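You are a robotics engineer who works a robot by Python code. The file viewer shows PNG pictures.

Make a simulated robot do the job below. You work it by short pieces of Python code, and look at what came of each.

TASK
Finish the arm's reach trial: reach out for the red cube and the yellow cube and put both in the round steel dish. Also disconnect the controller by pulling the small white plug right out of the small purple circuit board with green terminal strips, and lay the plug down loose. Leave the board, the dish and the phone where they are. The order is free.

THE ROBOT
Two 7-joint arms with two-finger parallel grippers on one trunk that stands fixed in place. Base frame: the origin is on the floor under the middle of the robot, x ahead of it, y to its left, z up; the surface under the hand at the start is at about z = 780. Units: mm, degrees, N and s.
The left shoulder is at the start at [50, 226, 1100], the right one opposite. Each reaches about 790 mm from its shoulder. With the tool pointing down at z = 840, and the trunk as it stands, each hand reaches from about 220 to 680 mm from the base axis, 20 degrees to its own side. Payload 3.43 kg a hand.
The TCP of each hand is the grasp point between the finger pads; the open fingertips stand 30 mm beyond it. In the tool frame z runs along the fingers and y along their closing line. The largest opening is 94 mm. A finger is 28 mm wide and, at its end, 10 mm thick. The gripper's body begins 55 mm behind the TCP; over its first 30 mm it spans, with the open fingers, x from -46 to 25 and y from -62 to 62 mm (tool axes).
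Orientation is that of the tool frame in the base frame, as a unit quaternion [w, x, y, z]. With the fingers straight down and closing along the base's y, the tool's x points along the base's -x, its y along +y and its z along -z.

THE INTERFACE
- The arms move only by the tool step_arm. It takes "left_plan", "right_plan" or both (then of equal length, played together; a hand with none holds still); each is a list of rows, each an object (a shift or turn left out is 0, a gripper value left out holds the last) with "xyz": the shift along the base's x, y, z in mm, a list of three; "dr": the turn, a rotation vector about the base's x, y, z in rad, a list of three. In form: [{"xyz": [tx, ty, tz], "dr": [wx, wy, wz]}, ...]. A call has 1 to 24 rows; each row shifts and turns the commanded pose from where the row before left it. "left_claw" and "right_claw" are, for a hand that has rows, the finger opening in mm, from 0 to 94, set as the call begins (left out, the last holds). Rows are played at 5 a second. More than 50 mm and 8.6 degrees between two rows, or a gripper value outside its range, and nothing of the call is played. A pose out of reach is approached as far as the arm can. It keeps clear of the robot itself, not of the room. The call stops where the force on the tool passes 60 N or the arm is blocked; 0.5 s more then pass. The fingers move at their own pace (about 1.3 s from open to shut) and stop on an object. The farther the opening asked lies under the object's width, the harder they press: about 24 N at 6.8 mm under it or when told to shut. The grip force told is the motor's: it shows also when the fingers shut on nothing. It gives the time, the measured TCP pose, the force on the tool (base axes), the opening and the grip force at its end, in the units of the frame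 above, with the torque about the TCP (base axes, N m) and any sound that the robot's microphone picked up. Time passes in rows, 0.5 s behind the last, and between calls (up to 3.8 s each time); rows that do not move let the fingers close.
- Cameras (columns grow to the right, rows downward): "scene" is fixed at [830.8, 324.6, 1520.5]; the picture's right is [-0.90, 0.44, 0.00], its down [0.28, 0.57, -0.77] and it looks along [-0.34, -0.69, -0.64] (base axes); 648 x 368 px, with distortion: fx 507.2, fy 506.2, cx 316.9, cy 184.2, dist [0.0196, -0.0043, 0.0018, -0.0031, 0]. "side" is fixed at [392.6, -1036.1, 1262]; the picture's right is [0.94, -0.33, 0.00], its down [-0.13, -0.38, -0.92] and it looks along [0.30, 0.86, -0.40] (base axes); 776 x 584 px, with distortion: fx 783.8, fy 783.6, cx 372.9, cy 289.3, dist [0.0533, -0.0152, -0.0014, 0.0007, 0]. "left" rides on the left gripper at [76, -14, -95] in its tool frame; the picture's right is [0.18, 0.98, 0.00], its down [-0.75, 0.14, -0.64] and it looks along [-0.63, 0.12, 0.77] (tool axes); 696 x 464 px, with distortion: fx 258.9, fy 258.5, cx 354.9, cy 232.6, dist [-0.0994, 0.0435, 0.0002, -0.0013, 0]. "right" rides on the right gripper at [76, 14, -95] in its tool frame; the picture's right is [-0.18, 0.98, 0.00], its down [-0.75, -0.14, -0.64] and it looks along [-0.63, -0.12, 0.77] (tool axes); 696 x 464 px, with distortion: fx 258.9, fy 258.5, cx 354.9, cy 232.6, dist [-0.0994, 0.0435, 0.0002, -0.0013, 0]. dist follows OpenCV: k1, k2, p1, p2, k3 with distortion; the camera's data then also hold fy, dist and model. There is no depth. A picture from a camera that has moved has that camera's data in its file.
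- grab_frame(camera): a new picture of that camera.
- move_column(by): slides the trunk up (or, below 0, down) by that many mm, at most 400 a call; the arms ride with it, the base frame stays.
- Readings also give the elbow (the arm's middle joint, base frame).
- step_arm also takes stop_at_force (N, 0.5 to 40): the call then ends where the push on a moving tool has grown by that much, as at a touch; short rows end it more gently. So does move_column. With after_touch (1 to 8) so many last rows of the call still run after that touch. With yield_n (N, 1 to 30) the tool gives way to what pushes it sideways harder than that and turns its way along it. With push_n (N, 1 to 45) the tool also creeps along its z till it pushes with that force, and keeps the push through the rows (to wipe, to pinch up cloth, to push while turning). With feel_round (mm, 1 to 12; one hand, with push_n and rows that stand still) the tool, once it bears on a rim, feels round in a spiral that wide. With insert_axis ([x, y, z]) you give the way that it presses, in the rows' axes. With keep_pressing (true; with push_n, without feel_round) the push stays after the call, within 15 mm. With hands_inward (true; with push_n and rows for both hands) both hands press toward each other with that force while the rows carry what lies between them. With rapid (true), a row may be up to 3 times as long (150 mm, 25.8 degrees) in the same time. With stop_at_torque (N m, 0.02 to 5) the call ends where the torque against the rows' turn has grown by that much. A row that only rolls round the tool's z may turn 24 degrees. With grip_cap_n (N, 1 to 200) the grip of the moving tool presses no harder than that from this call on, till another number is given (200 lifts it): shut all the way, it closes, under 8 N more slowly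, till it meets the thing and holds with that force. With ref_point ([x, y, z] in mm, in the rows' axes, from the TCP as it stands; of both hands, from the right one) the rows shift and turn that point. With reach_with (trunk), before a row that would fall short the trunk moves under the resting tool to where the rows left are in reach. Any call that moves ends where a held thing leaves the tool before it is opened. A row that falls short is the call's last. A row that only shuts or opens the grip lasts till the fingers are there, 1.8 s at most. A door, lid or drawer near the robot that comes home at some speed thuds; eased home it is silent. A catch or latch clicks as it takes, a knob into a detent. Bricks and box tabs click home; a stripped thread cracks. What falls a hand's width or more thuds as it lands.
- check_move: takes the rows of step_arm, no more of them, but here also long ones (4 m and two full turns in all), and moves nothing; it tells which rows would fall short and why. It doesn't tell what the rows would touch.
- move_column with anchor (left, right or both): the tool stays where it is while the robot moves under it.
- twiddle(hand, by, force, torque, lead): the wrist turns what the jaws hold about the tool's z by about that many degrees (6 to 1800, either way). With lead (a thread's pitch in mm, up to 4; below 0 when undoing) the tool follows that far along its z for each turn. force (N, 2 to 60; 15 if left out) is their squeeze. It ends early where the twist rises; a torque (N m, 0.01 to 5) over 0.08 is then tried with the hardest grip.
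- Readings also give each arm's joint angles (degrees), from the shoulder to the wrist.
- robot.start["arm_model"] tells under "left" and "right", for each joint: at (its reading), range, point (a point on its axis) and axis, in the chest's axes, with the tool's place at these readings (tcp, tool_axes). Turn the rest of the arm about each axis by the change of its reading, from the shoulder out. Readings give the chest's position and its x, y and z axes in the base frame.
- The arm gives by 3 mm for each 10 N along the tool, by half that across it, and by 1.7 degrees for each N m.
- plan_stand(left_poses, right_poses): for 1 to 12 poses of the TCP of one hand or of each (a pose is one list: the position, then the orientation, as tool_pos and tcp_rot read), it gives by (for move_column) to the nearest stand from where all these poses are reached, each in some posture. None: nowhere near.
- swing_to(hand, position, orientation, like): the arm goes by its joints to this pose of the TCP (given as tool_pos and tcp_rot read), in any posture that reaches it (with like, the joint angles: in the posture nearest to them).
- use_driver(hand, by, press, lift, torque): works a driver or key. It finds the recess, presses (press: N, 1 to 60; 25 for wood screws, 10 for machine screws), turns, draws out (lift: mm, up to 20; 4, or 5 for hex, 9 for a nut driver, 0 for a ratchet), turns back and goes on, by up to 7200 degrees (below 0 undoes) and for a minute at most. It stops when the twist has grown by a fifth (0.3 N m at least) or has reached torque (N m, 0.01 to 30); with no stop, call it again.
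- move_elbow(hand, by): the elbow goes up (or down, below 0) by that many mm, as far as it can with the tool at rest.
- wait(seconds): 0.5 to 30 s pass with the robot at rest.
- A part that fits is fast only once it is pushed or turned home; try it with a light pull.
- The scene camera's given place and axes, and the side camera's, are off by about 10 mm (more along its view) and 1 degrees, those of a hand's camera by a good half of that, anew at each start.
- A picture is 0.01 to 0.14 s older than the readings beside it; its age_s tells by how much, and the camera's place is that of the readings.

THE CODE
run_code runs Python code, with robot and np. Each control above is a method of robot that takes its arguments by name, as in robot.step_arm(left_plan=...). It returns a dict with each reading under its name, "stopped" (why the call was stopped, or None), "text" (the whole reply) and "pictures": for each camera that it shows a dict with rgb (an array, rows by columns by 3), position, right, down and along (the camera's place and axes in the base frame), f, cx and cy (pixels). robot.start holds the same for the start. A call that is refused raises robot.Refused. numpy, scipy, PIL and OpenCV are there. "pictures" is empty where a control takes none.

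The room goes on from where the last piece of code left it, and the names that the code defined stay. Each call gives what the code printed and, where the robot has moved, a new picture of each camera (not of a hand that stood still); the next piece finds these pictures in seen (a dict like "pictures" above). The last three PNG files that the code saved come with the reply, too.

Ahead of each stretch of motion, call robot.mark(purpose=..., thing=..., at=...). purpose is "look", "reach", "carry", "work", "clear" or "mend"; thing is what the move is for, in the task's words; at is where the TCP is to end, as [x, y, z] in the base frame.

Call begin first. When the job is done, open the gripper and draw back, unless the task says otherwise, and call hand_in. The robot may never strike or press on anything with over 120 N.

Request:
begin()

```text
The code runs in /workdir/runs/start0.
t: 0.0
left_tool_pos: [344.7, -30.8, 1129.5]
left_tcp_rot: [0.001, 0.0, 1.0, -0.001]
left_ft_force: [0.5, -0.2, 0.4]
left_wrist_torque: [0.0, -0.01, -0.02]
left_grip_width: 94.1
left_finger_force: 0.0
left_joint angles: [113.8, 7.8, -75.0, 90.7, -65.0, 106.5, -90.3]
left_elbow: [325.2, 247.2, 1226.1]
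right_tool_pos: [403.0, -398.4, 1017.7]
right_tcp_rot: [0.0, 0.0, 1.0, 0.0]
right_ft_force: [-1.0, -0.9, 0.8]
right_wrist_torque: [0.01, -0.01, 0.01]
right_grip_width: 93.9
right_finger_force: 0.0
right_joint angles: [-17.8, 124.8, 13.8, 101.8, 121.5, -77.3, 18.0]
right_elbow: [119.2, -472.7, 1263.5]
trunk travel left (down, up): [-128.0, 139.0]
chest position: [-0.7, -1.0, 1100.0]
chest axes: [[1.0, -0.0002, 0.0], [0.0002, 1.0, 0.0], [0.0, 0.0, 1.0]]
at 0 s; pictures: scene, right, left, side
```

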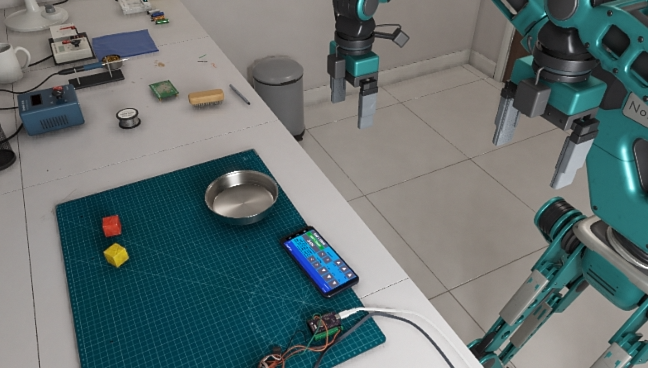

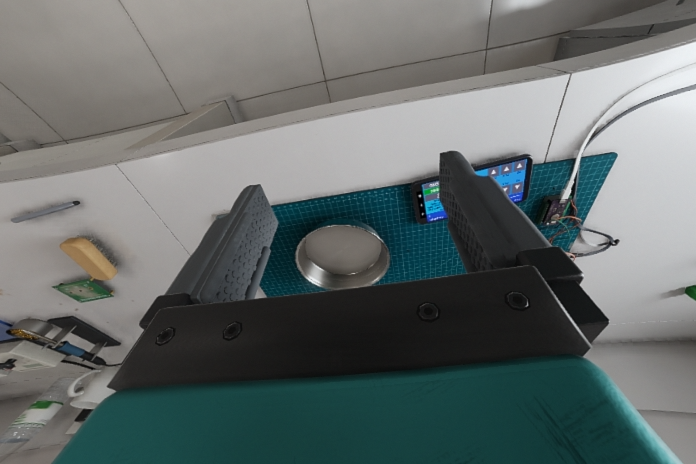

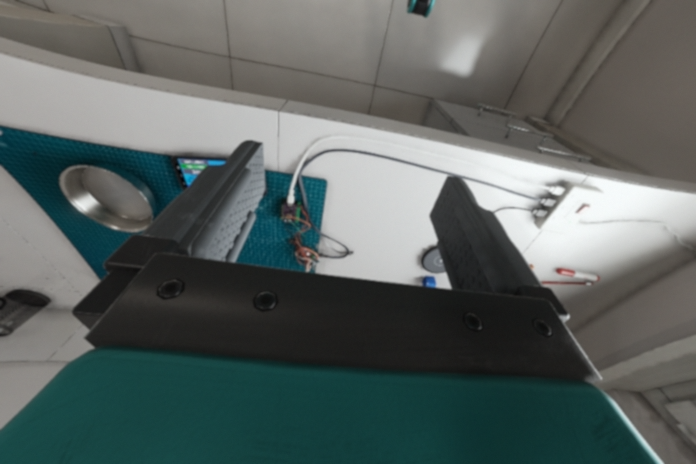

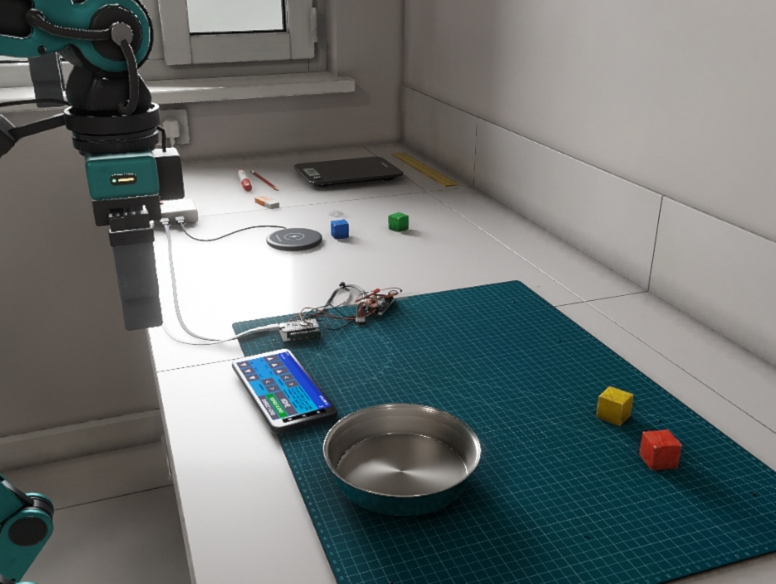

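```python
import cv2, json
from PIL import Image
S=robot.start
print(S.keys())
P=S['pictures']
for k,v in P.items():
    print(k,{a:(b if a!='rgb' else b.shape) for a,b in v.items()})
print(S['arm_model'])
def crop(p,box,sc,name):
    im=Image.fromarray(p['rgb'] if isinstance(p,dict) else p).crop(box)
    im=im.resize((im.width*sc,im.height*sc),Image.BICUBIC); im.save(name)
crop(P['scene'],(240,270,420,368),6,'a.png')
crop(P['side'],(220,260,420,380),6,'b.png')
crop(P['right'],(500,130,660,290),6,'c.png')
```

```text
dict_keys(['stopped', 'text', 't', 'left_tool_pos', 'left_tcp_rot', 'left_ft_force', 'left_wrist_torque', 'left_grip_width', 'left_finger_force', 'left_joint angles', 'left_elbow', 'right_tool_pos', 'right_tcp_rot', 'right_ft_force', 'right_wrist_torque', 'right_grip_width', 'right_finger_force', 'right_joint angles', 'right_elbow', 'trunk travel left (down, up)', 'chest position', 'chest axes', 'pictures', 'arm_model'])
scene {'position': array([ 830.8,  324.6, 1520.5]), 'right': array([-0.8989,  0.4381,  0.    ]), 'down': array([ 0.2788,  0.5721, -0.7713]), 'along': array([-0.338 , -0.6934, -0.6364]), 'f': 507.2, 'cx': 316.9, 'cy': 184.2, 'fy': 506.2, 'dist': array([ 0.0196, -0.0043,  0.0018, -0.0031,  0.    ]), 'model': 'radial', 'age_s': 0.092, 'rgb': (368, 648, 3)}
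right {'position': array([ 327. , -386.1, 1112.7]), 'right': array([1.844e-01, 9.829e-01, 7.000e-04]), 'down': array([ 0.7529, -0.1417,  0.6427]), 'along': array([ 0.6318, -0.1179, -0.7661]), 'f': 258.9, 'cx': 354.9, 'cy': 232.6, 'fy': 258.5, 'dist': array([-0.0994,  0.0435,  0.0002, -0.0013,  0.    ]), 'model': 'radial', 'age_s': 0.084, 'rgb': (464, 696, 3)}
left {'position': array([ 269.4,  -46.9, 1224.6]), 'right': array([-0.182 ,  0.9833, -0.0012]), 'down': array([0.7552, 0.1405, 0.6403]), 'along': array([ 0.6297,  0.1156, -0.7682]), 'f': 258.9, 'cx': 354.9, 'cy': 232.6, 'fy': 258.5, 'dist': array([-0.0994,  0.0435,  0.0002, -0.0013,  0.    ]), 'model': 'radial', 'age_s': 0.085, 'rgb': (464, 696, 3)}
side {'position': array([  392.6, -1036.1,  1262. ]), 'right': array([ 0.9443, -0.329 ,  0.    ]), 'down': array([-0.1322, -0.3793, -0.9158]), 'along': array([ 0.3013,  0.8648, -0.4017]), 'f': 783.8, 'cx': 372.9, 'cy': 289.3, 'fy': 783.6, 'dist': array([ 0.0533, -0.0152, -0.0014,  0.0007,  0.    ]), 'model': 'radial', 'age_s': 0.101, 'rgb': (584, 776, 3)}
{'left': {'at': [113.83, 7.84, -74.98, 90.71, -65.03, 106.49, -90.28], 'range': [[-66.0, 170.0], [-23.0, 147.0], [-147.0, 147.0], [2.0, 144.0], [-164.0, 164.0], [-115.0, 115.0], [-172.0, 172.0]], 'point': [[50.0, 161.2, 0.0], [50.0, 225.6, 0.0], [132.6, 238.1, 36.5], [325.6, 247.9, 127.4], [344.2, 160.3, 162.3], [345.1, -31.4, 219.3], [345.0, -31.4, 164.3]], 'axis': [[0.0, -1.0, 0.0], [-0.404, 0.0, 0.9148], [-0.9062, -0.1364, -0.4002], [0.4225, -0.2567, -0.8692], [-0.0046, 0.9584, -0.2853], [1.0, 0.0045, -0.0008], [0.0008, 0.0014, 1.0]], 'slides': [False, False, False, False, False, False, False], 'tcp': [344.9, -31.6, 29.3], 'tool_axes': [[-1.0, 0.0004, 0.0008], [0.0004, 1.0, -0.0014], [-0.0008, -0.0014, -1.0]]}, 'right':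 {'at': [-17.83, 124.79, 13.78, 101.83, 121.46, -77.27, 18.0], 'range': [[-66.0, 170.0], [-23.0, 147.0], [-147.0, 147.0], [2.0, 144.0], [-164.0, 164.0], [-115.0, 115.0], [-172.0, 172.0]], 'point': [[50.0, -161.2, 0.0], [50.0, -225.6, 0.0], [65.9, -300.5, 49.5], [122.8, -472.4, 162.8], [217.5, -459.6, 152.3], [403.0, -399.3, 108.2], [403.0, -399.3, 53.2]], 'axis': [[0.0, -1.0, 0.0], [-0.952, 0.0, 0.3062], [0.1747, -0.8213, 0.5432], [0.0175, 0.5541, 0.8322], [0.9277, 0.3013, -0.2202], [0.3089, -0.9511, -0.0003], [0.0001, 0.0003, -1.0]], 'slides': [False, False, False, False, False, False, False], 'tcp': [403.0, -399.3, -81.8], 'tool_axes': [[-1.0, 0.0001, -0.0001], [0.0001, 1.0, 0.0003], [0.0001, 0.0003, -1.0]]}}
at 0 s; pictures: a.png, b.png, c.png
```

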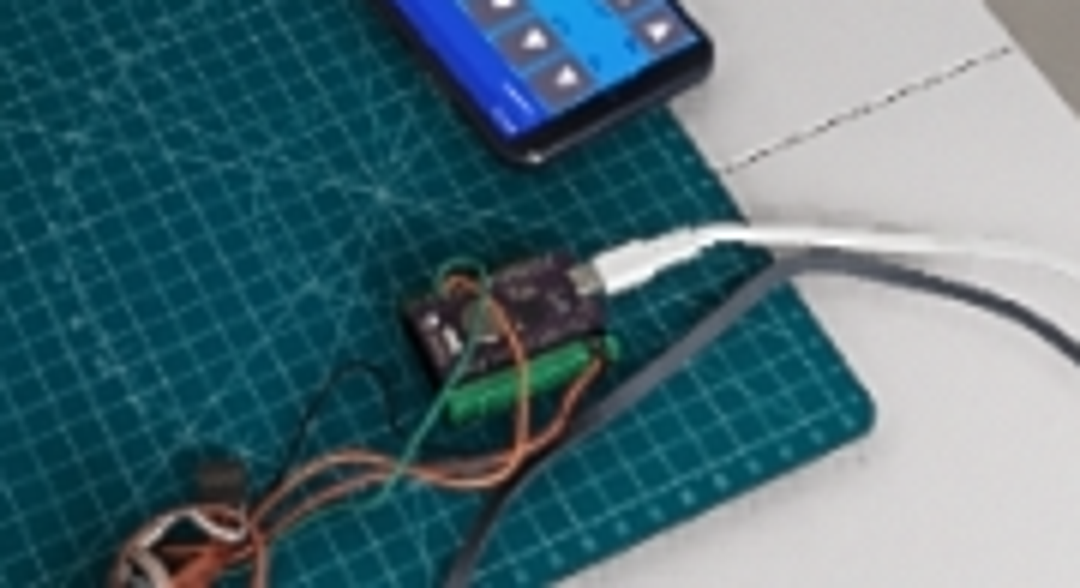

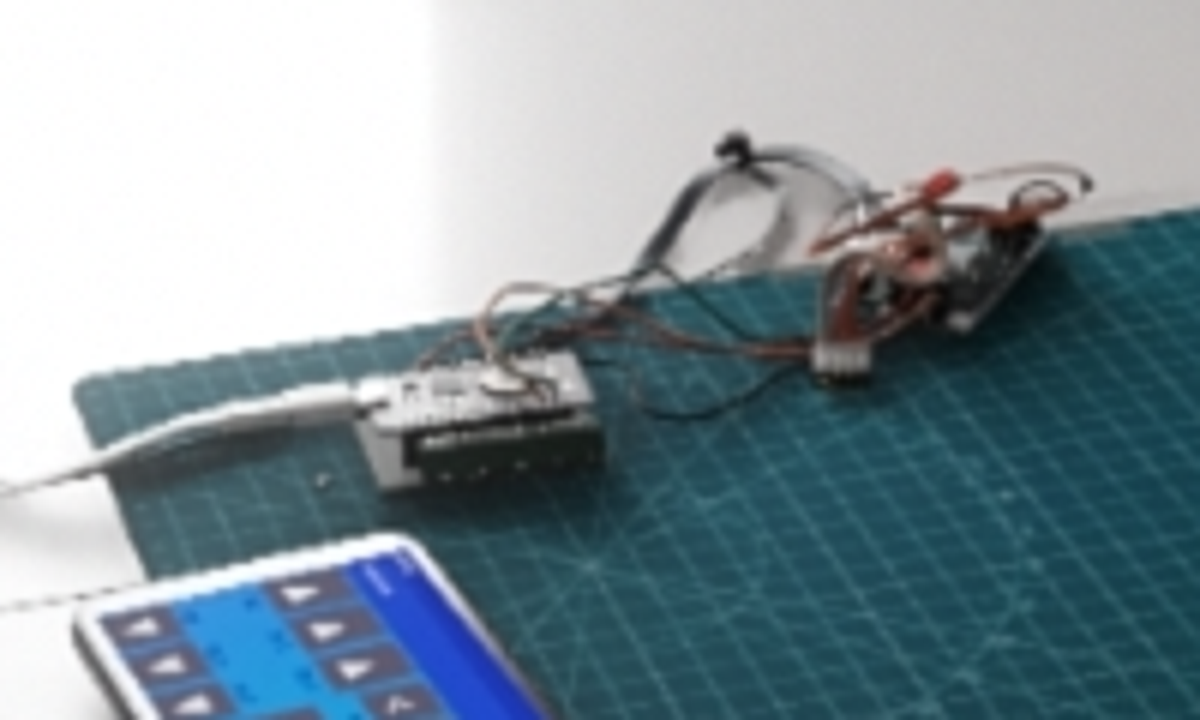

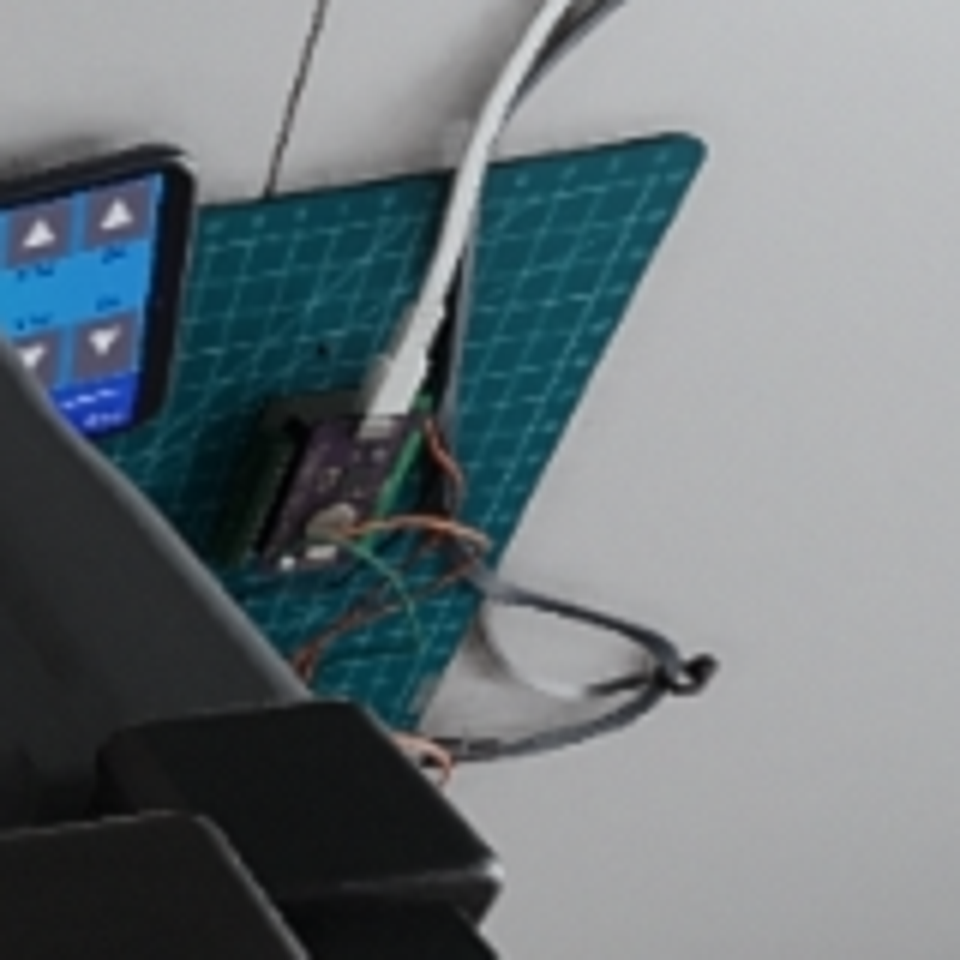

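```python
def Kd(p): return np.array([[p['f'],0,p['cx']],[0,p['fy'],p['cy']],[0,0,1.]]), np.array(p['dist'],float)
def Rm(p):
    R=np.array([p['right'],p['down'],p['along']],float)
    u,s,vt=np.linalg.svd(R); return u@vt
def ray(p,uv):
    K,d=Kd(p)
    n=cv2.undistortPointsIter(np.array([[uv]],float),K,d,None,None,(3,100,1e-10))[0,0]
    v=Rm(p).T@np.array([n[0],n[1],1]); return np.array(p['position'],float), v/np.linalg.norm(v)
def onz(p,uv,z):
    o,v=ray(p,uv); return o+v*(z-o[2])/v[2]
def proj(p,X):
    K,d=Kd(p); X=np.atleast_2d(np.array(X,float))
    c=(Rm(p)@(X-p['position']).T).T
    return cv2.projectPoints(c,np.zeros(3),np.zeros(3),K,d)[0][:,0]
def tri(obs):
    A=np.zeros((3,3));b=np.zeros(3);rs=[]
    for p,uv in obs:
        o,v=ray(p,uv);M=np.eye(3)-np.outer(v,v);A+=M;b+=M@o;rs.append((o,M))
    X=np.linalg.solve(A,b); return X,[round(float(np.linalg.norm(M@(X-o))),1) for o,M in rs]
np.set_printoptions(precision=1,suppress=True)
crop(P['scene'],(80,200,160,280),10,'a.png')
crop(P['side'],(580,370,700,490),8,'b.png')
crop(P['left'],(250,130,380,290),6,'c.png')
print('red',tri([(P['scene'],(112,225)),(P['side'],(660,449))]))
print('yel',tri([(P['scene'],(116,255)),(P['side'],(615,405))]))
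print('plug',tri([(P['scene'],(240+600/6,270+274/6)),(P['side'],(220+355/6,260+398/6)),(P['right'],(500+385/6,130+412/6))]))
print('matcorner',tri([(P['scene'],(240+878/6,270+425/6)),(P['side'],(220+70/6,260+382/6)),(P['right'],(500+712/6,130+132/6)),(P['left'],(327,179))]))
```

```text
red (array([ 874.9, -516.3,  806.1]), [2.1, 2.1])
yel (array([ 881.9, -431.8,  804.5]), [1.2, 1.2])
plug (array([ 573.8, -123. ,  806.5]), [4.6, 6.7, 2.7])
matcorner (array([518.9, -57.5, 785.7]), [3.2, 9.0, 3.0, 8.8])
at 0 s; pictures: a.png, b.png, c.png
```

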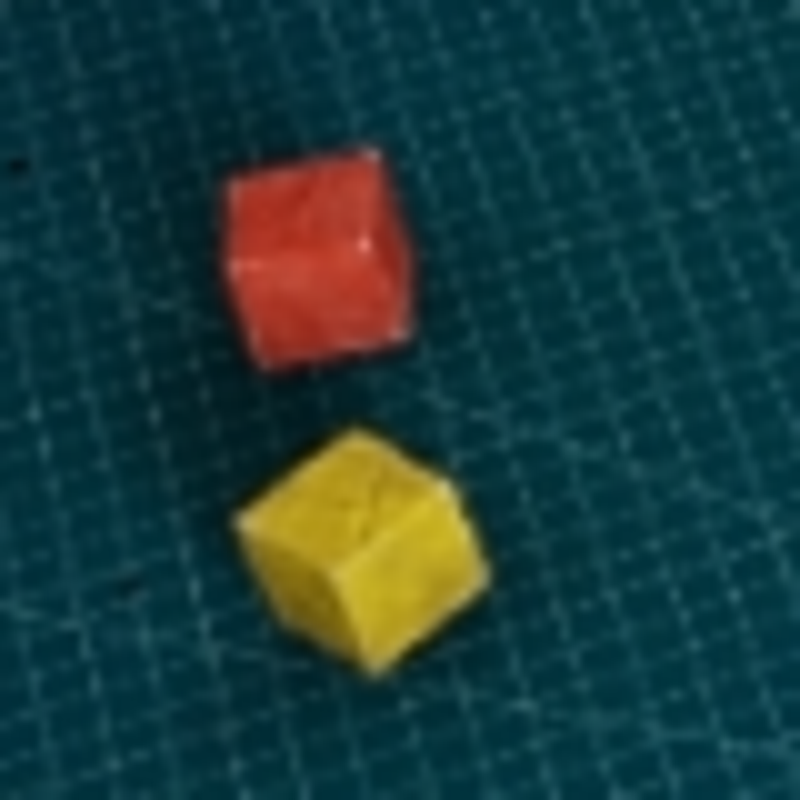

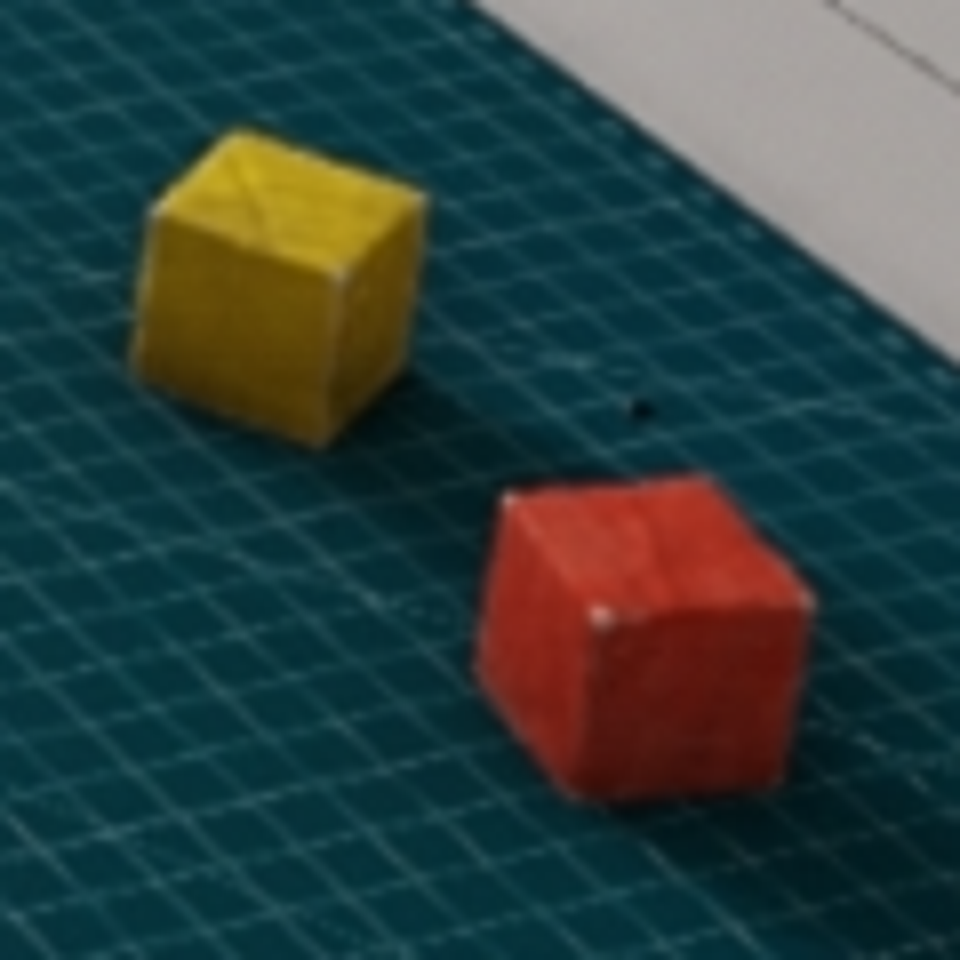

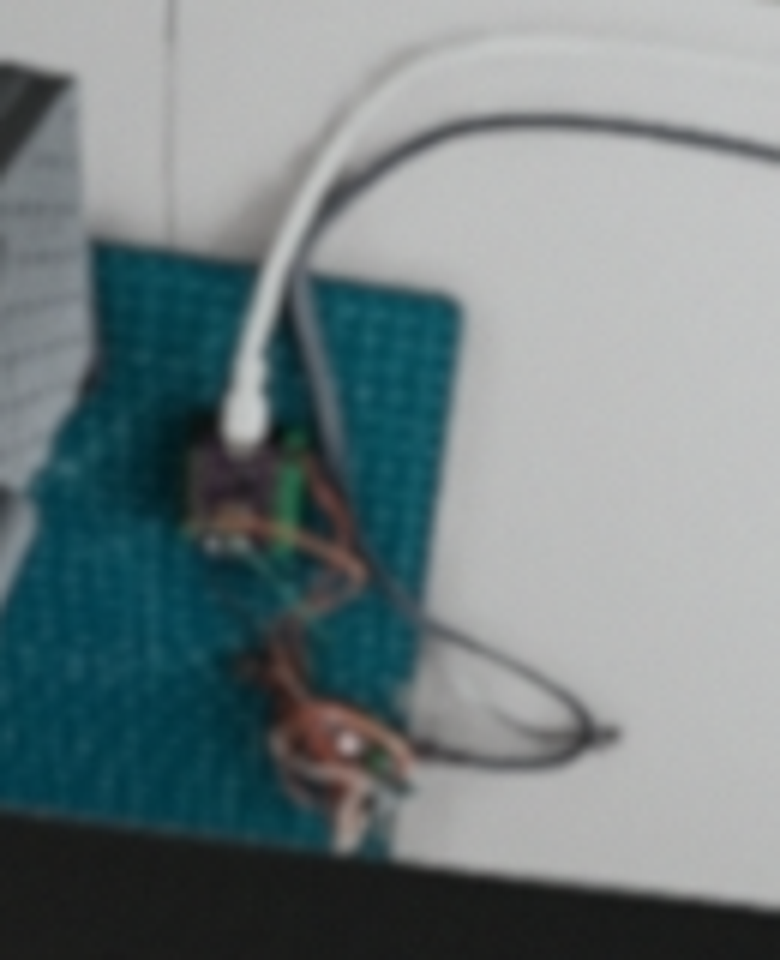

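```python
from scipy.spatial.transform import Rotation as Rot
def q2R(q): return Rot.from_quat([q[1],q[2],q[3],q[0]]).as_matrix()
def R2q(R):
    q=Rot.from_matrix(R).as_quat(); return [float(q[3]),float(q[0]),float(q[1]),float(q[2])]
R0=np.diag([-1.,1,-1])
def Rz(a): return Rot.from_euler('z',a,degrees=True).as_matrix()
def Ry(a): return Rot.from_euler('y',a,degrees=True).as_matrix()
def Rx(a): return Rot.from_euler('x',a,degrees=True).as_matrix()
for name,c in [('yel',[882,-432]),('red',[875,-516])]:
    az=np.degrees(np.arctan2(c[1]+226,c[0]-50))
    for tilt in (45,60,75):
        R=Rz(az)@Ry(-tilt)@R0
        for back in (20,60,100,140):
            p=np.array([c[0],c[1],800])-R[:,2]*20-(back-20)*np.array([np.cos(np.radians(az)),np.sin(np.radians(az)),0])
            try:
                r=robot.plan_stand(right_poses=[list(map(float,p))+R2q(R)])
                print(name,tilt,back,p,r['text'])
            except robot.Refused as e: print(name,tilt,back,'ref',e)
Image.fromarray(P['scene']['rgb']).resize((1944,1104),Image.BICUBIC).save('a.png')
Image.fromarray(P['side']['rgb']).resize((1552,1168),Image.BICUBIC).save('b.png')
Image.fromarray(P['right']['rgb']).resize((1392,928),Image.BICUBIC).save('c.png')
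```

```text
yel 45 20 [ 868.3 -428.6  814.1] by: None
yel 45 60 [ 829.4 -419.   814.1] by: None
yel 45 100 [ 790.6 -409.4  814.1] by: None
yel 45 140 [ 751.8 -399.8  814.1] by: None
yel 60 20 [ 865.2 -427.8  810. ] by: None
yel 60 60 [ 826.4 -418.2  810. ] by: None
yel 60 100 [ 787.5 -408.6  810. ] by: None
yel 60 140 [ 748.7 -399.   810. ] by: -100.0
yel 75 20 [ 863.2 -427.4  805.2] by: None
yel 75 60 [ 824.4 -417.7  805.2] by: None
yel 75 100 [ 785.6 -408.1  805.2] by: None
yel 75 140 [ 746.8 -398.5  805.2] by: -100.0
red 45 20 [ 861.7 -511.3  814.1] by: None
red 45 60 [ 823.9 -498.   814.1] by: None
red 45 100 [ 786.2 -484.8  814.1] by: None
red 45 140 [ 748.4 -471.5  814.1] by: None
red 60 20 [ 858.7 -510.3  810. ] by: None
red 60 60 [ 820.9 -497.   810. ] by: None
red 60 100 [ 783.2 -483.7  810. ] by: None
red 60 140 [ 745.5 -470.5  810. ] by: None
red 75 20 [ 856.8 -509.6  805.2] by: None
red 75 60 [ 819.  -496.3  805.2] by: None
red 75 100 [ 781.3 -483.1  805.2] by: None
red 75 140 [ 743.6 -469.8  805.2] by: None
at 0 s; pictures: scene, side, a.png, b.png, c.png
```

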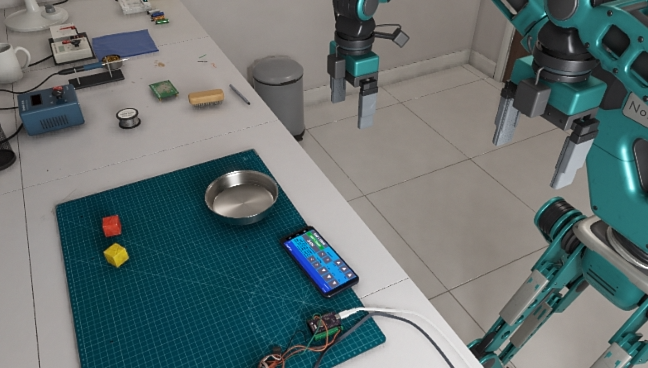

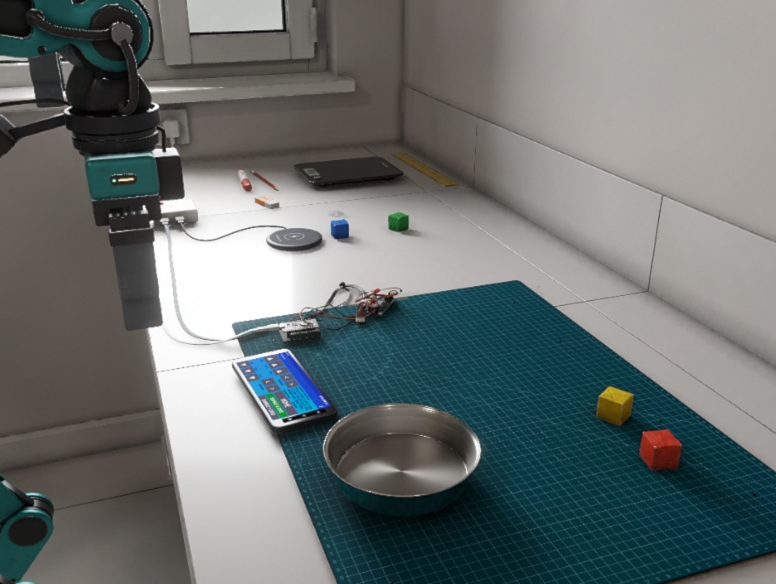

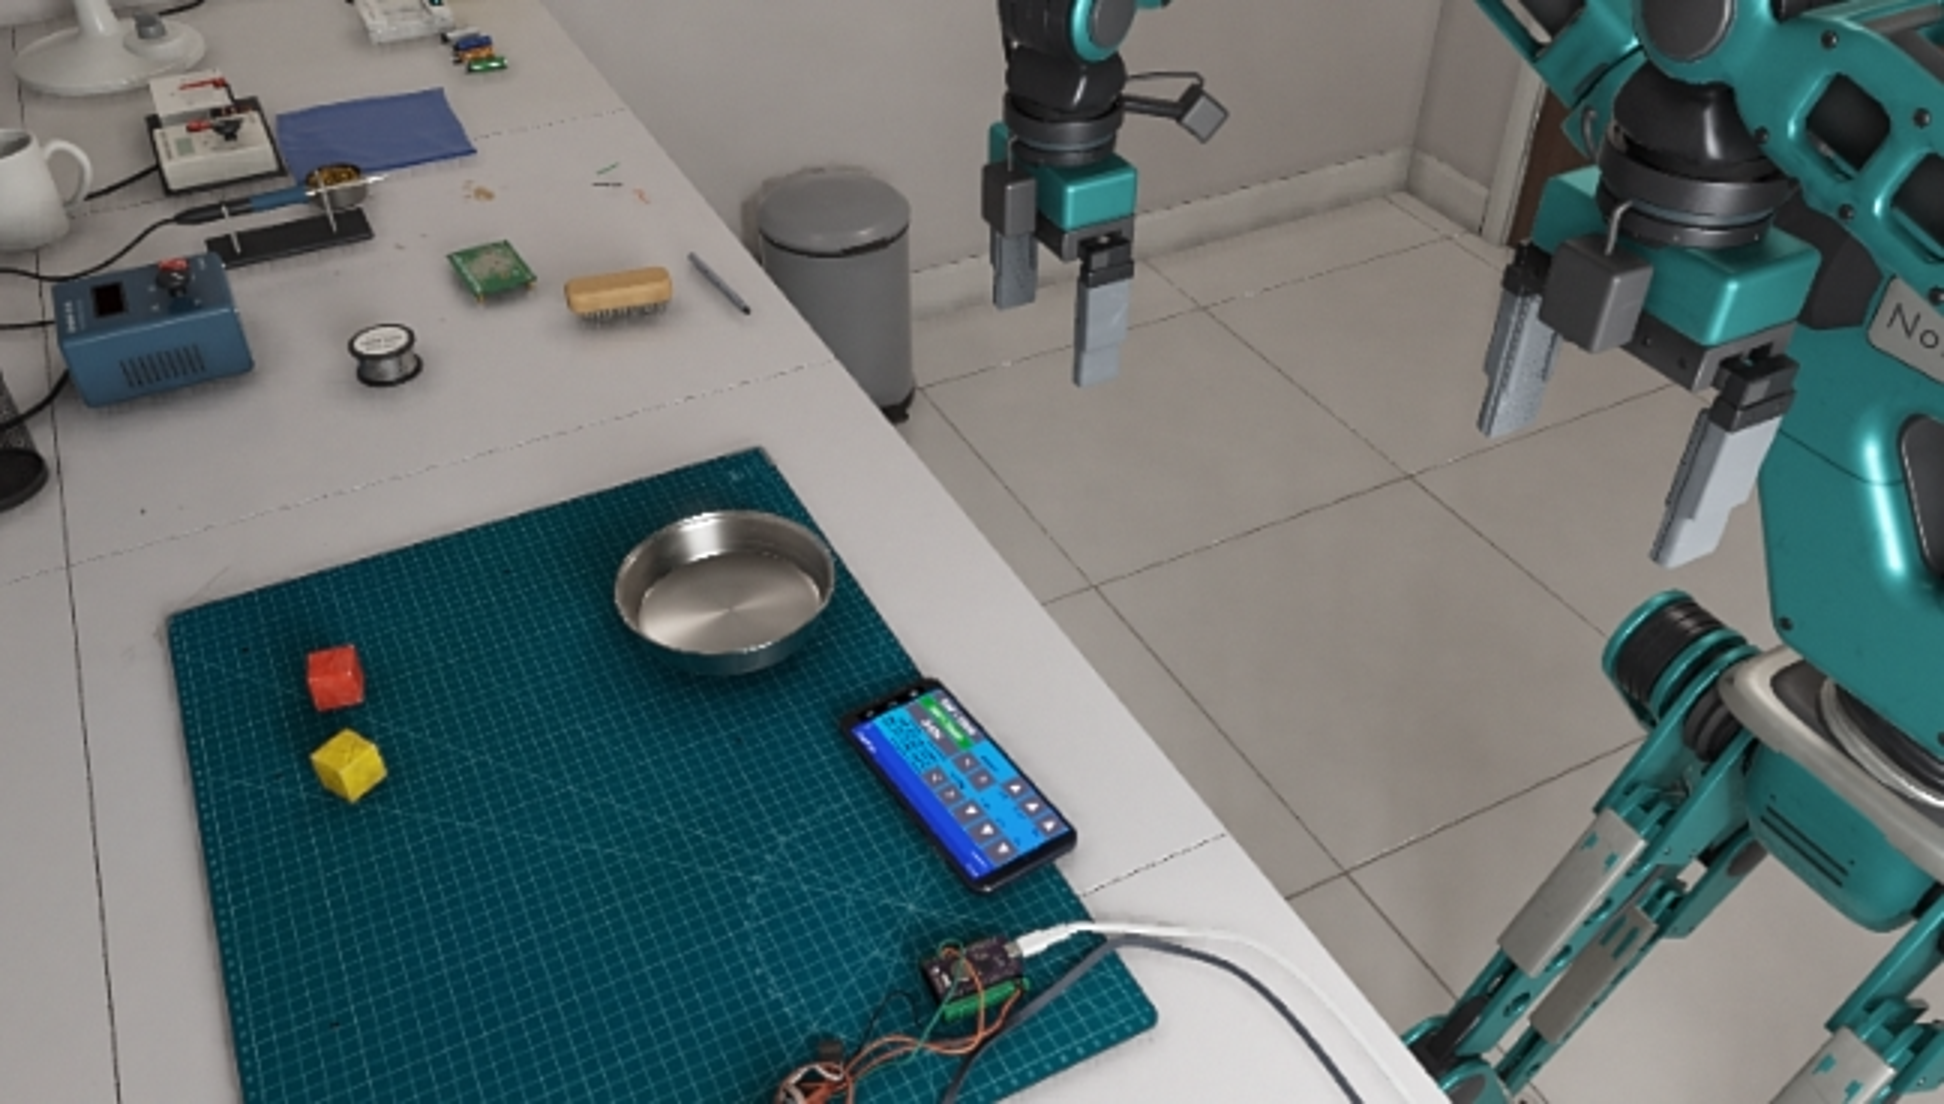

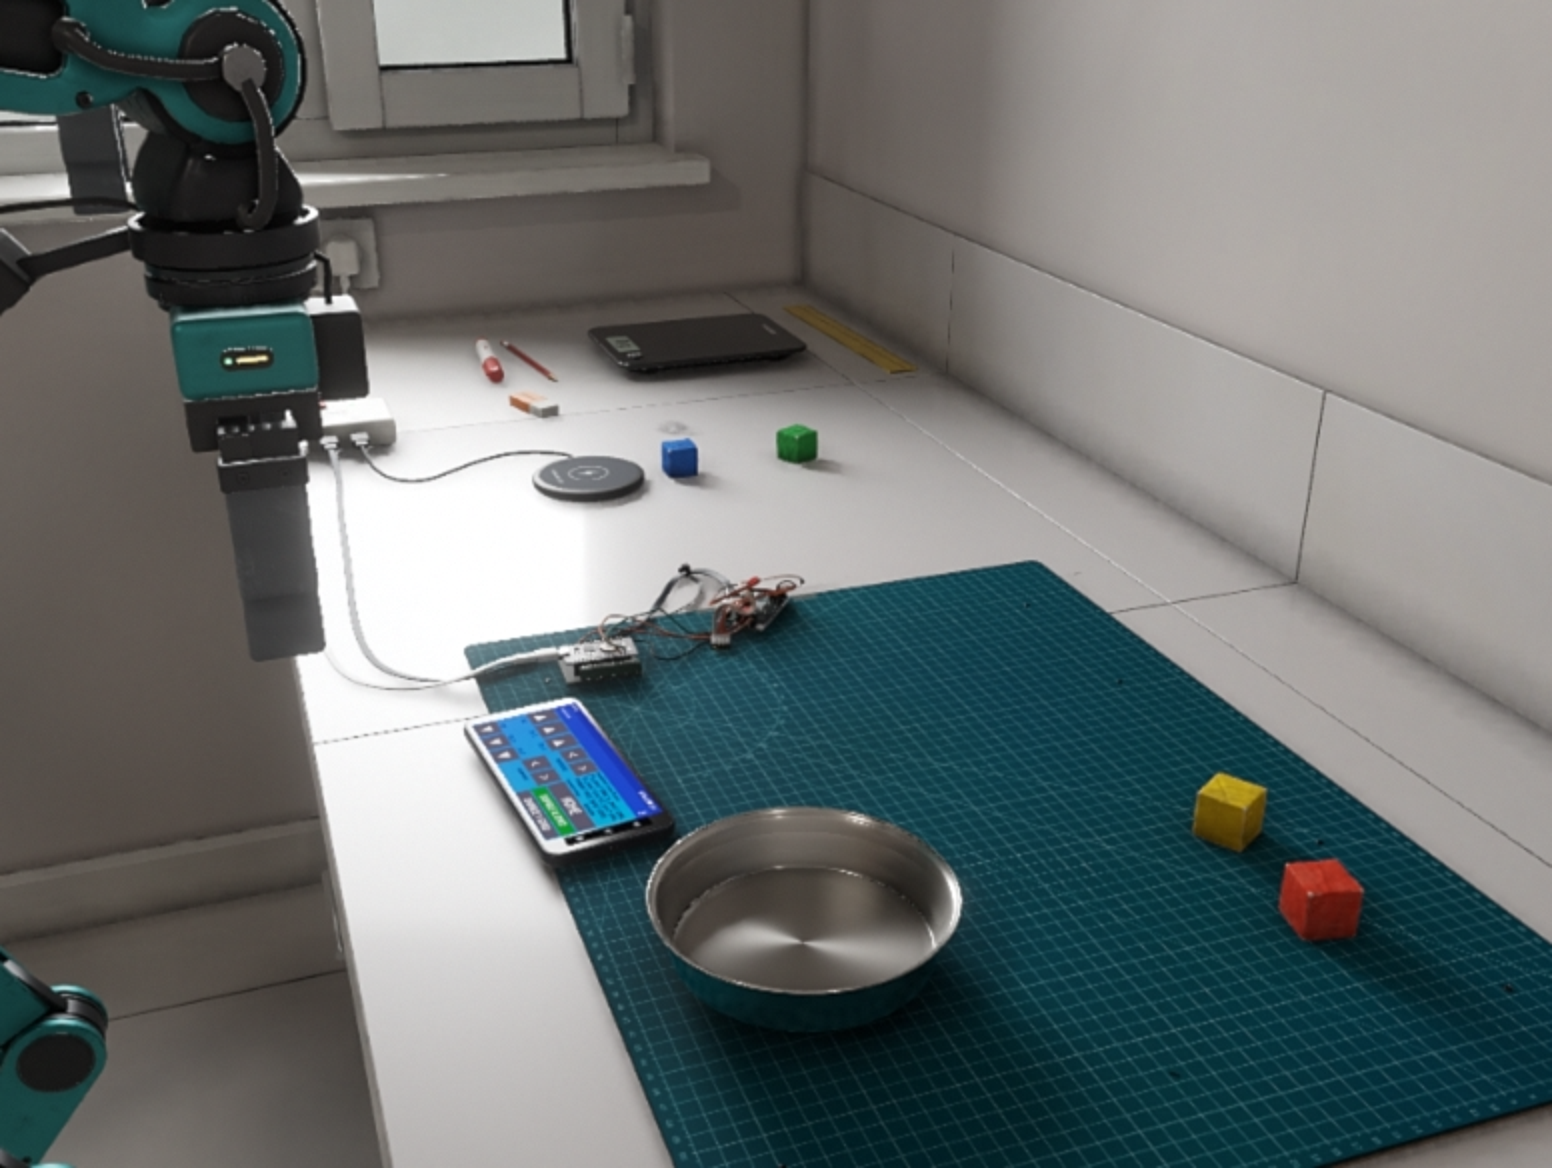

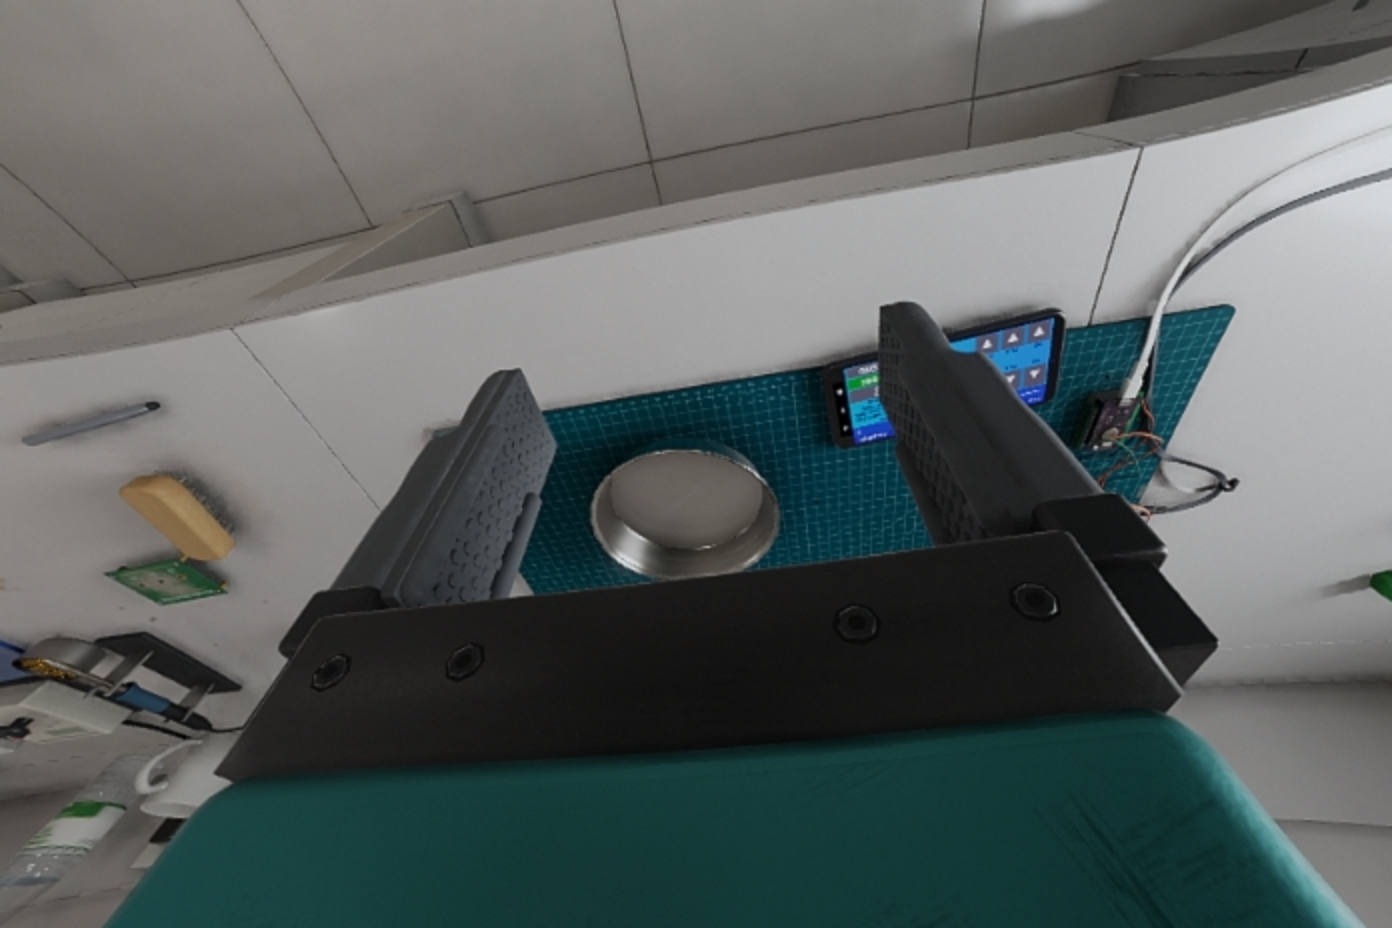

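```python
sc=P['scene'];sd=P['side'];rt=P['right'];lf=P['left']
for n,uv in [('mat near-left',(1159,1020)),('mat near-right',(762,445)),('mat far-right',(166,614)),('pen a',(691,256)),('pen b',(748,312)),('brush a',(567,300)),('brush b',(671,288)),('edge',(1226,834)),('edge',(835,360)),('spool',(390,372))]:
    print(n,onz(sc,(uv[0]/3,uv[1]/3),782))
for n,uv in [('mat near-left',(463,645)),('mat far-left',(1040,560)),('marker a',(482,345)),('marker b',(497,378)),('pencil a',(502,342)),('pencil b',(557,381)),('ruler a',(795,308)),('ruler b',(903,372)),('blue',(680,468)),('green',(797,455)),('edge',(314,744))]:
    print(n,onz(sd,(uv[0]/2,uv[1]/2),782))
for n,uv in [('pen a',(24,441)),('pen b',(160,405)),('mat',(1237,304))]:
    print(n,onz(rt,(uv[0]/2,uv[1]/2),784))
for n,uv in [('marker a',(557,270)),('marker b',(599,279)),('pencil b',(592,283)),('pencil',(545,283))]:
    print(n,onz(lf,uv,784))
p0=np.array(S['right_tool_pos']);Rr=q2R(S['right_tcp_rot'])
for c in ([865,-428,810],[760,-400,810]):
    R=Rz(-14)@Ry(-65)@R0
    r=robot.check_move(right_plan=[{'xyz':list(map(float,np.array(c)-p0)),'dr':list(map(float,Rot.from_matrix(R@Rr.T).as_rotvec()))}])
    print(r['text'])
print([m for m in dir(robot) if not m.startswith('_')])
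```

```text
mat near-left [513.2 -62.7 782. ]
mat near-right [ 518.  -675.9  782. ]
mat far-right [ 977.2 -665.7  782. ]
pen a [  467.  -1012.2   782. ]
pen b [ 453.7 -884.8  782. ]
brush a [ 600.6 -980.6  782. ]
brush b [ 504.7 -959.6  782. ]
edge [ 405.2 -157.1  782. ]
edge [ 412.5 -771.2  782. ]
spool [ 774.2 -924.6  782. ]
mat near-left [529.4 -46.6 782. ]
mat far-left [981.6 -44.3 782. ]
marker a [686.1 728.3 782. ]
marker b [676.8 590.9 782. ]
pencil a [710.4 733.9 782. ]
pencil b [735.1 559.2 782. ]
ruler a [1088.4  773.9  782. ]
ruler b [1097.8  468.9  782. ]
blue [778.5 253.1 782. ]
green [891.6 251.5 782. ]
edge [ 419.8 -154.1  782. ]
pen a [ 468.5 -983.7  784. ]
pen b [ 456.2 -852.7  784. ]
mat [522.5 -52.1 784. ]
marker a [659.6 573.8 784. ]
marker b [671.6 721.4 784. ]
pencil b [690.5 715.6 784. ]
pencil [713.9 576.8 784. ]
right hand would fall short: row 1 (row 1: joint 1, 2 at its end (1 is at the shoulder); short by 216.0 mm and 28.0 degrees; no clear posture reaches the last pose from here; with reach_with the robot looks for a place from which the rows are in reach)
right hand would fall short: row 1 (row 1: joint 1, 2 at its end (1 is at the shoulder); short by 119.0 mm and 19.0 degrees; another posture of the arm reaches the last pose; with reach_with the robot looks for a place from which the rows are in reach)
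['Refused', 'start']
at 0 s; pictures: scene, side
```

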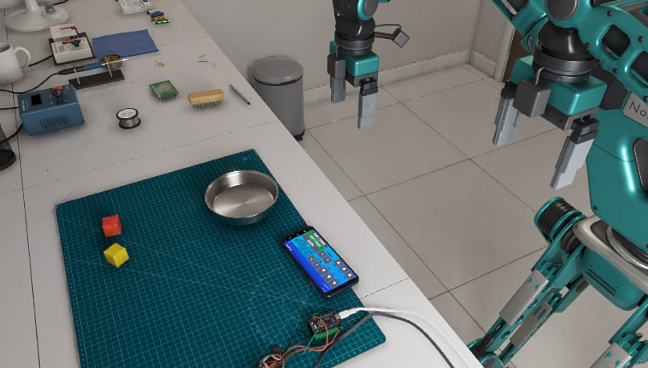

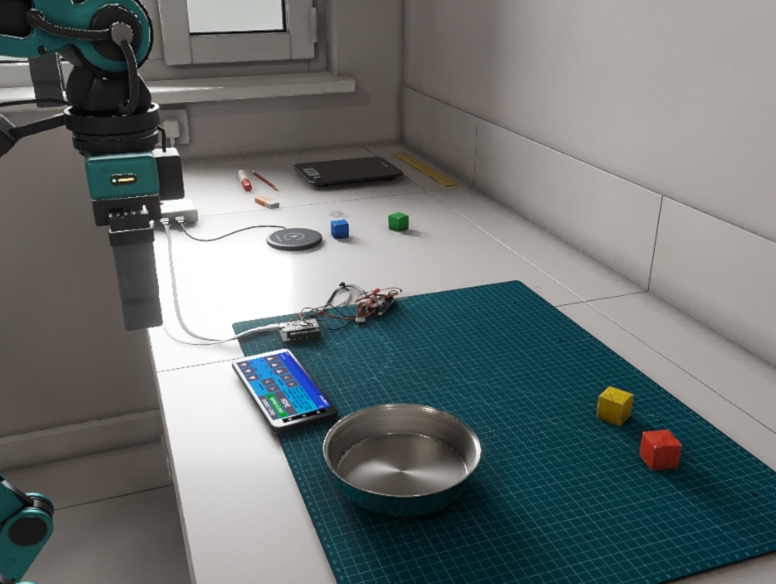

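```python
from scipy.optimize import least_squares
AM=S['arm_model']
def fk(h,q,chest=(-0.7,-1,1100)):
    m=AM[h];R=np.eye(3);t=np.zeros(3);pts=[]
    for i in range(7):
        a=np.array(m['axis'][i]);a=a/np.linalg.norm(a);p=np.array(m['point'][i])
        pts.append(R@p+t+chest)
        Ri=Rot.from_rotvec(a*np.radians(q[i]-m['at'][i])).as_matrix()
        t=R@(p-Ri@p)+t;R=R@Ri
    return R@np.array(m['tcp'])+t+chest, R@np.array(m['tool_axes']).T, np.array(pts)
def ik(h,p,R,q0,chest,w=0.02):
    rg=np.array(AM[h]['range']);q0=np.clip(np.array(q0,float),rg[:,0]+1.1,rg[:,1]-1.1)
    def f(q):
        a,b,_=fk(h,q,chest)
        return np.r_[a-p,Rot.from_matrix(b@R.T).as_rotvec()*300,w*(q-q0)]
    s=least_squares(f,q0,bounds=(rg[:,0]+1,rg[:,1]-1))
    return s.x,np.linalg.norm(s.fun[:6])
for h in ('left','right'):
    print(fk(h,S[h+'_joint angles'])[0],S[h+'_tool_pos'])
    for q in ([0,0,0,2,0,0,0],[90,0,0,2,0,0,0],[90,0,0,8,0,0,0],[90,0,0,20,0,0,0],[90,20,0,8,0,30,0]):
        a,b,pts=fk(h,q);print(h,q,a,np.round(b.T,2).tolist(),np.linalg.norm(pts[5]-pts[1]))
crop(sc,(180,65,270,125),12,'a.png')
crop(rt,(0,185,100,240),12,'b.png')
for r in (740,750,760,770,780):
    R=Rz(-15)@Ry(-65)@R0@Rz(180)
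    p=[50+r*np.cos(np.radians(15)),-226-r*np.sin(np.radians(15)),810.]
    print(r,robot.plan_stand(right_poses=[list(map(float,p))+R2q(R)])['text'],ik('right',p,R,[80,15,0,20,0,0,0],(-0.7,-1,972)))
```

```text
[ 344.   -32.7 1129. ] [344.7, -30.8, 1129.5]
left [0, 0, 0, 2, 0, 0, 0] [ 66.4 224.7 311.8] [[-1.0, 0.0, -0.03], [0.0, 1.0, 0.0], [0.03, 0.0, -1.0]] 598.3869748790424
left [90, 0, 0, 2, 0, 0, 0] [ 837.5  224.7 1117.1] [[0.03, 0.0, -1.0], [-0.0, 1.0, 0.0], [1.0, 0.0, 0.03]] 598.3869748790424
left [90, 0, 0, 8, 0, 0, 0] [ 835.1  224.7 1167.7] [[0.14, 0.0, -0.99], [-0.0, 1.0, 0.0], [0.99, 0.0, 0.14]] 599.1175859747302
left [90, 0, 0, 20, 0, 0, 0] [ 814.7  224.7 1266.9] [[0.34, 0.0, -0.94], [-0.0, 1.0, 0.0], [0.94, 0.0, 0.34]] 595.6561992523594
left [90, 20, 0, 8, 0, 30, 0] [ 751.6  480.3 1258.2] [[0.58, 0.21, -0.79], [-0.34, 0.94, 0.0], [0.74, 0.27, 0.62]] 599.1175859747301
[ 402.4 -400.3 1018.6] [403.0, -398.4, 1017.7]
right [0, 0, 0, 2, 0, 0, 0] [  66.1 -226.6  311.8] [[-1.0, -0.0, -0.03], [-0.0, 1.0, 0.0], [0.03, 0.0, -1.0]] 598.4436865051815
right [90, 0, 0, 2, 0, 0, 0] [ 837.5 -226.6 1116.8] [[0.03, -0.0, -1.0], [-0.0, 1.0, -0.0], [1.0, 0.0, 0.03]] 598.4436865051815
right [90, 0, 0, 8, 0, 0, 0] [ 835.2 -226.6 1167.5] [[0.14, -0.0, -0.99], [-0.0, 1.0, -0.0], [0.99, 0.0, 0.14]] 599.178313432767
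right [90, 0, 0, 20, 0, 0, 0] [ 814.8 -226.6 1266.7] [[0.34, -0.0, -0.94], [-0.0, 1.0, -0.0], [0.94, 0.0, 0.34]] 595.7244565336596
right [90, 20, 0, 8, 0, 30, 0] [ 751.7 -482.2 1258. ] [[0.58, -0.21, -0.79], [0.34, 0.94, -0.0], [0.74, -0.27, 0.62]] 599.1783134327671
740 by: None (array([ 81.8,  16.3, -89.9,   3. , -92.8,  18. ,   5.1]), np.float64(24.094614413153366))
750 by: None (array([ 81.9,  16.3, -90.5,   3. , -92.4,  17.6,   5.2]), np.float64(14.369956848932281))
760 by: None (array([ 81.9,  16.3, -91. ,   3. , -92. ,  17.3,   5.3]), np.float64(4.638454501064439))
770 by: None (array([ 82.2,  18.4, -94.1,   7.4, -96.3,  17. ,  13. ]), np.float64(4.6098084572510025))
780 by: None (array([ 82.3,  18.5, -94.8,   7.6, -96.2,  16.7,  13.6]), np.float64(14.351684467563336))
at 0 s; pictures: scene, side, a.png, b.png
```

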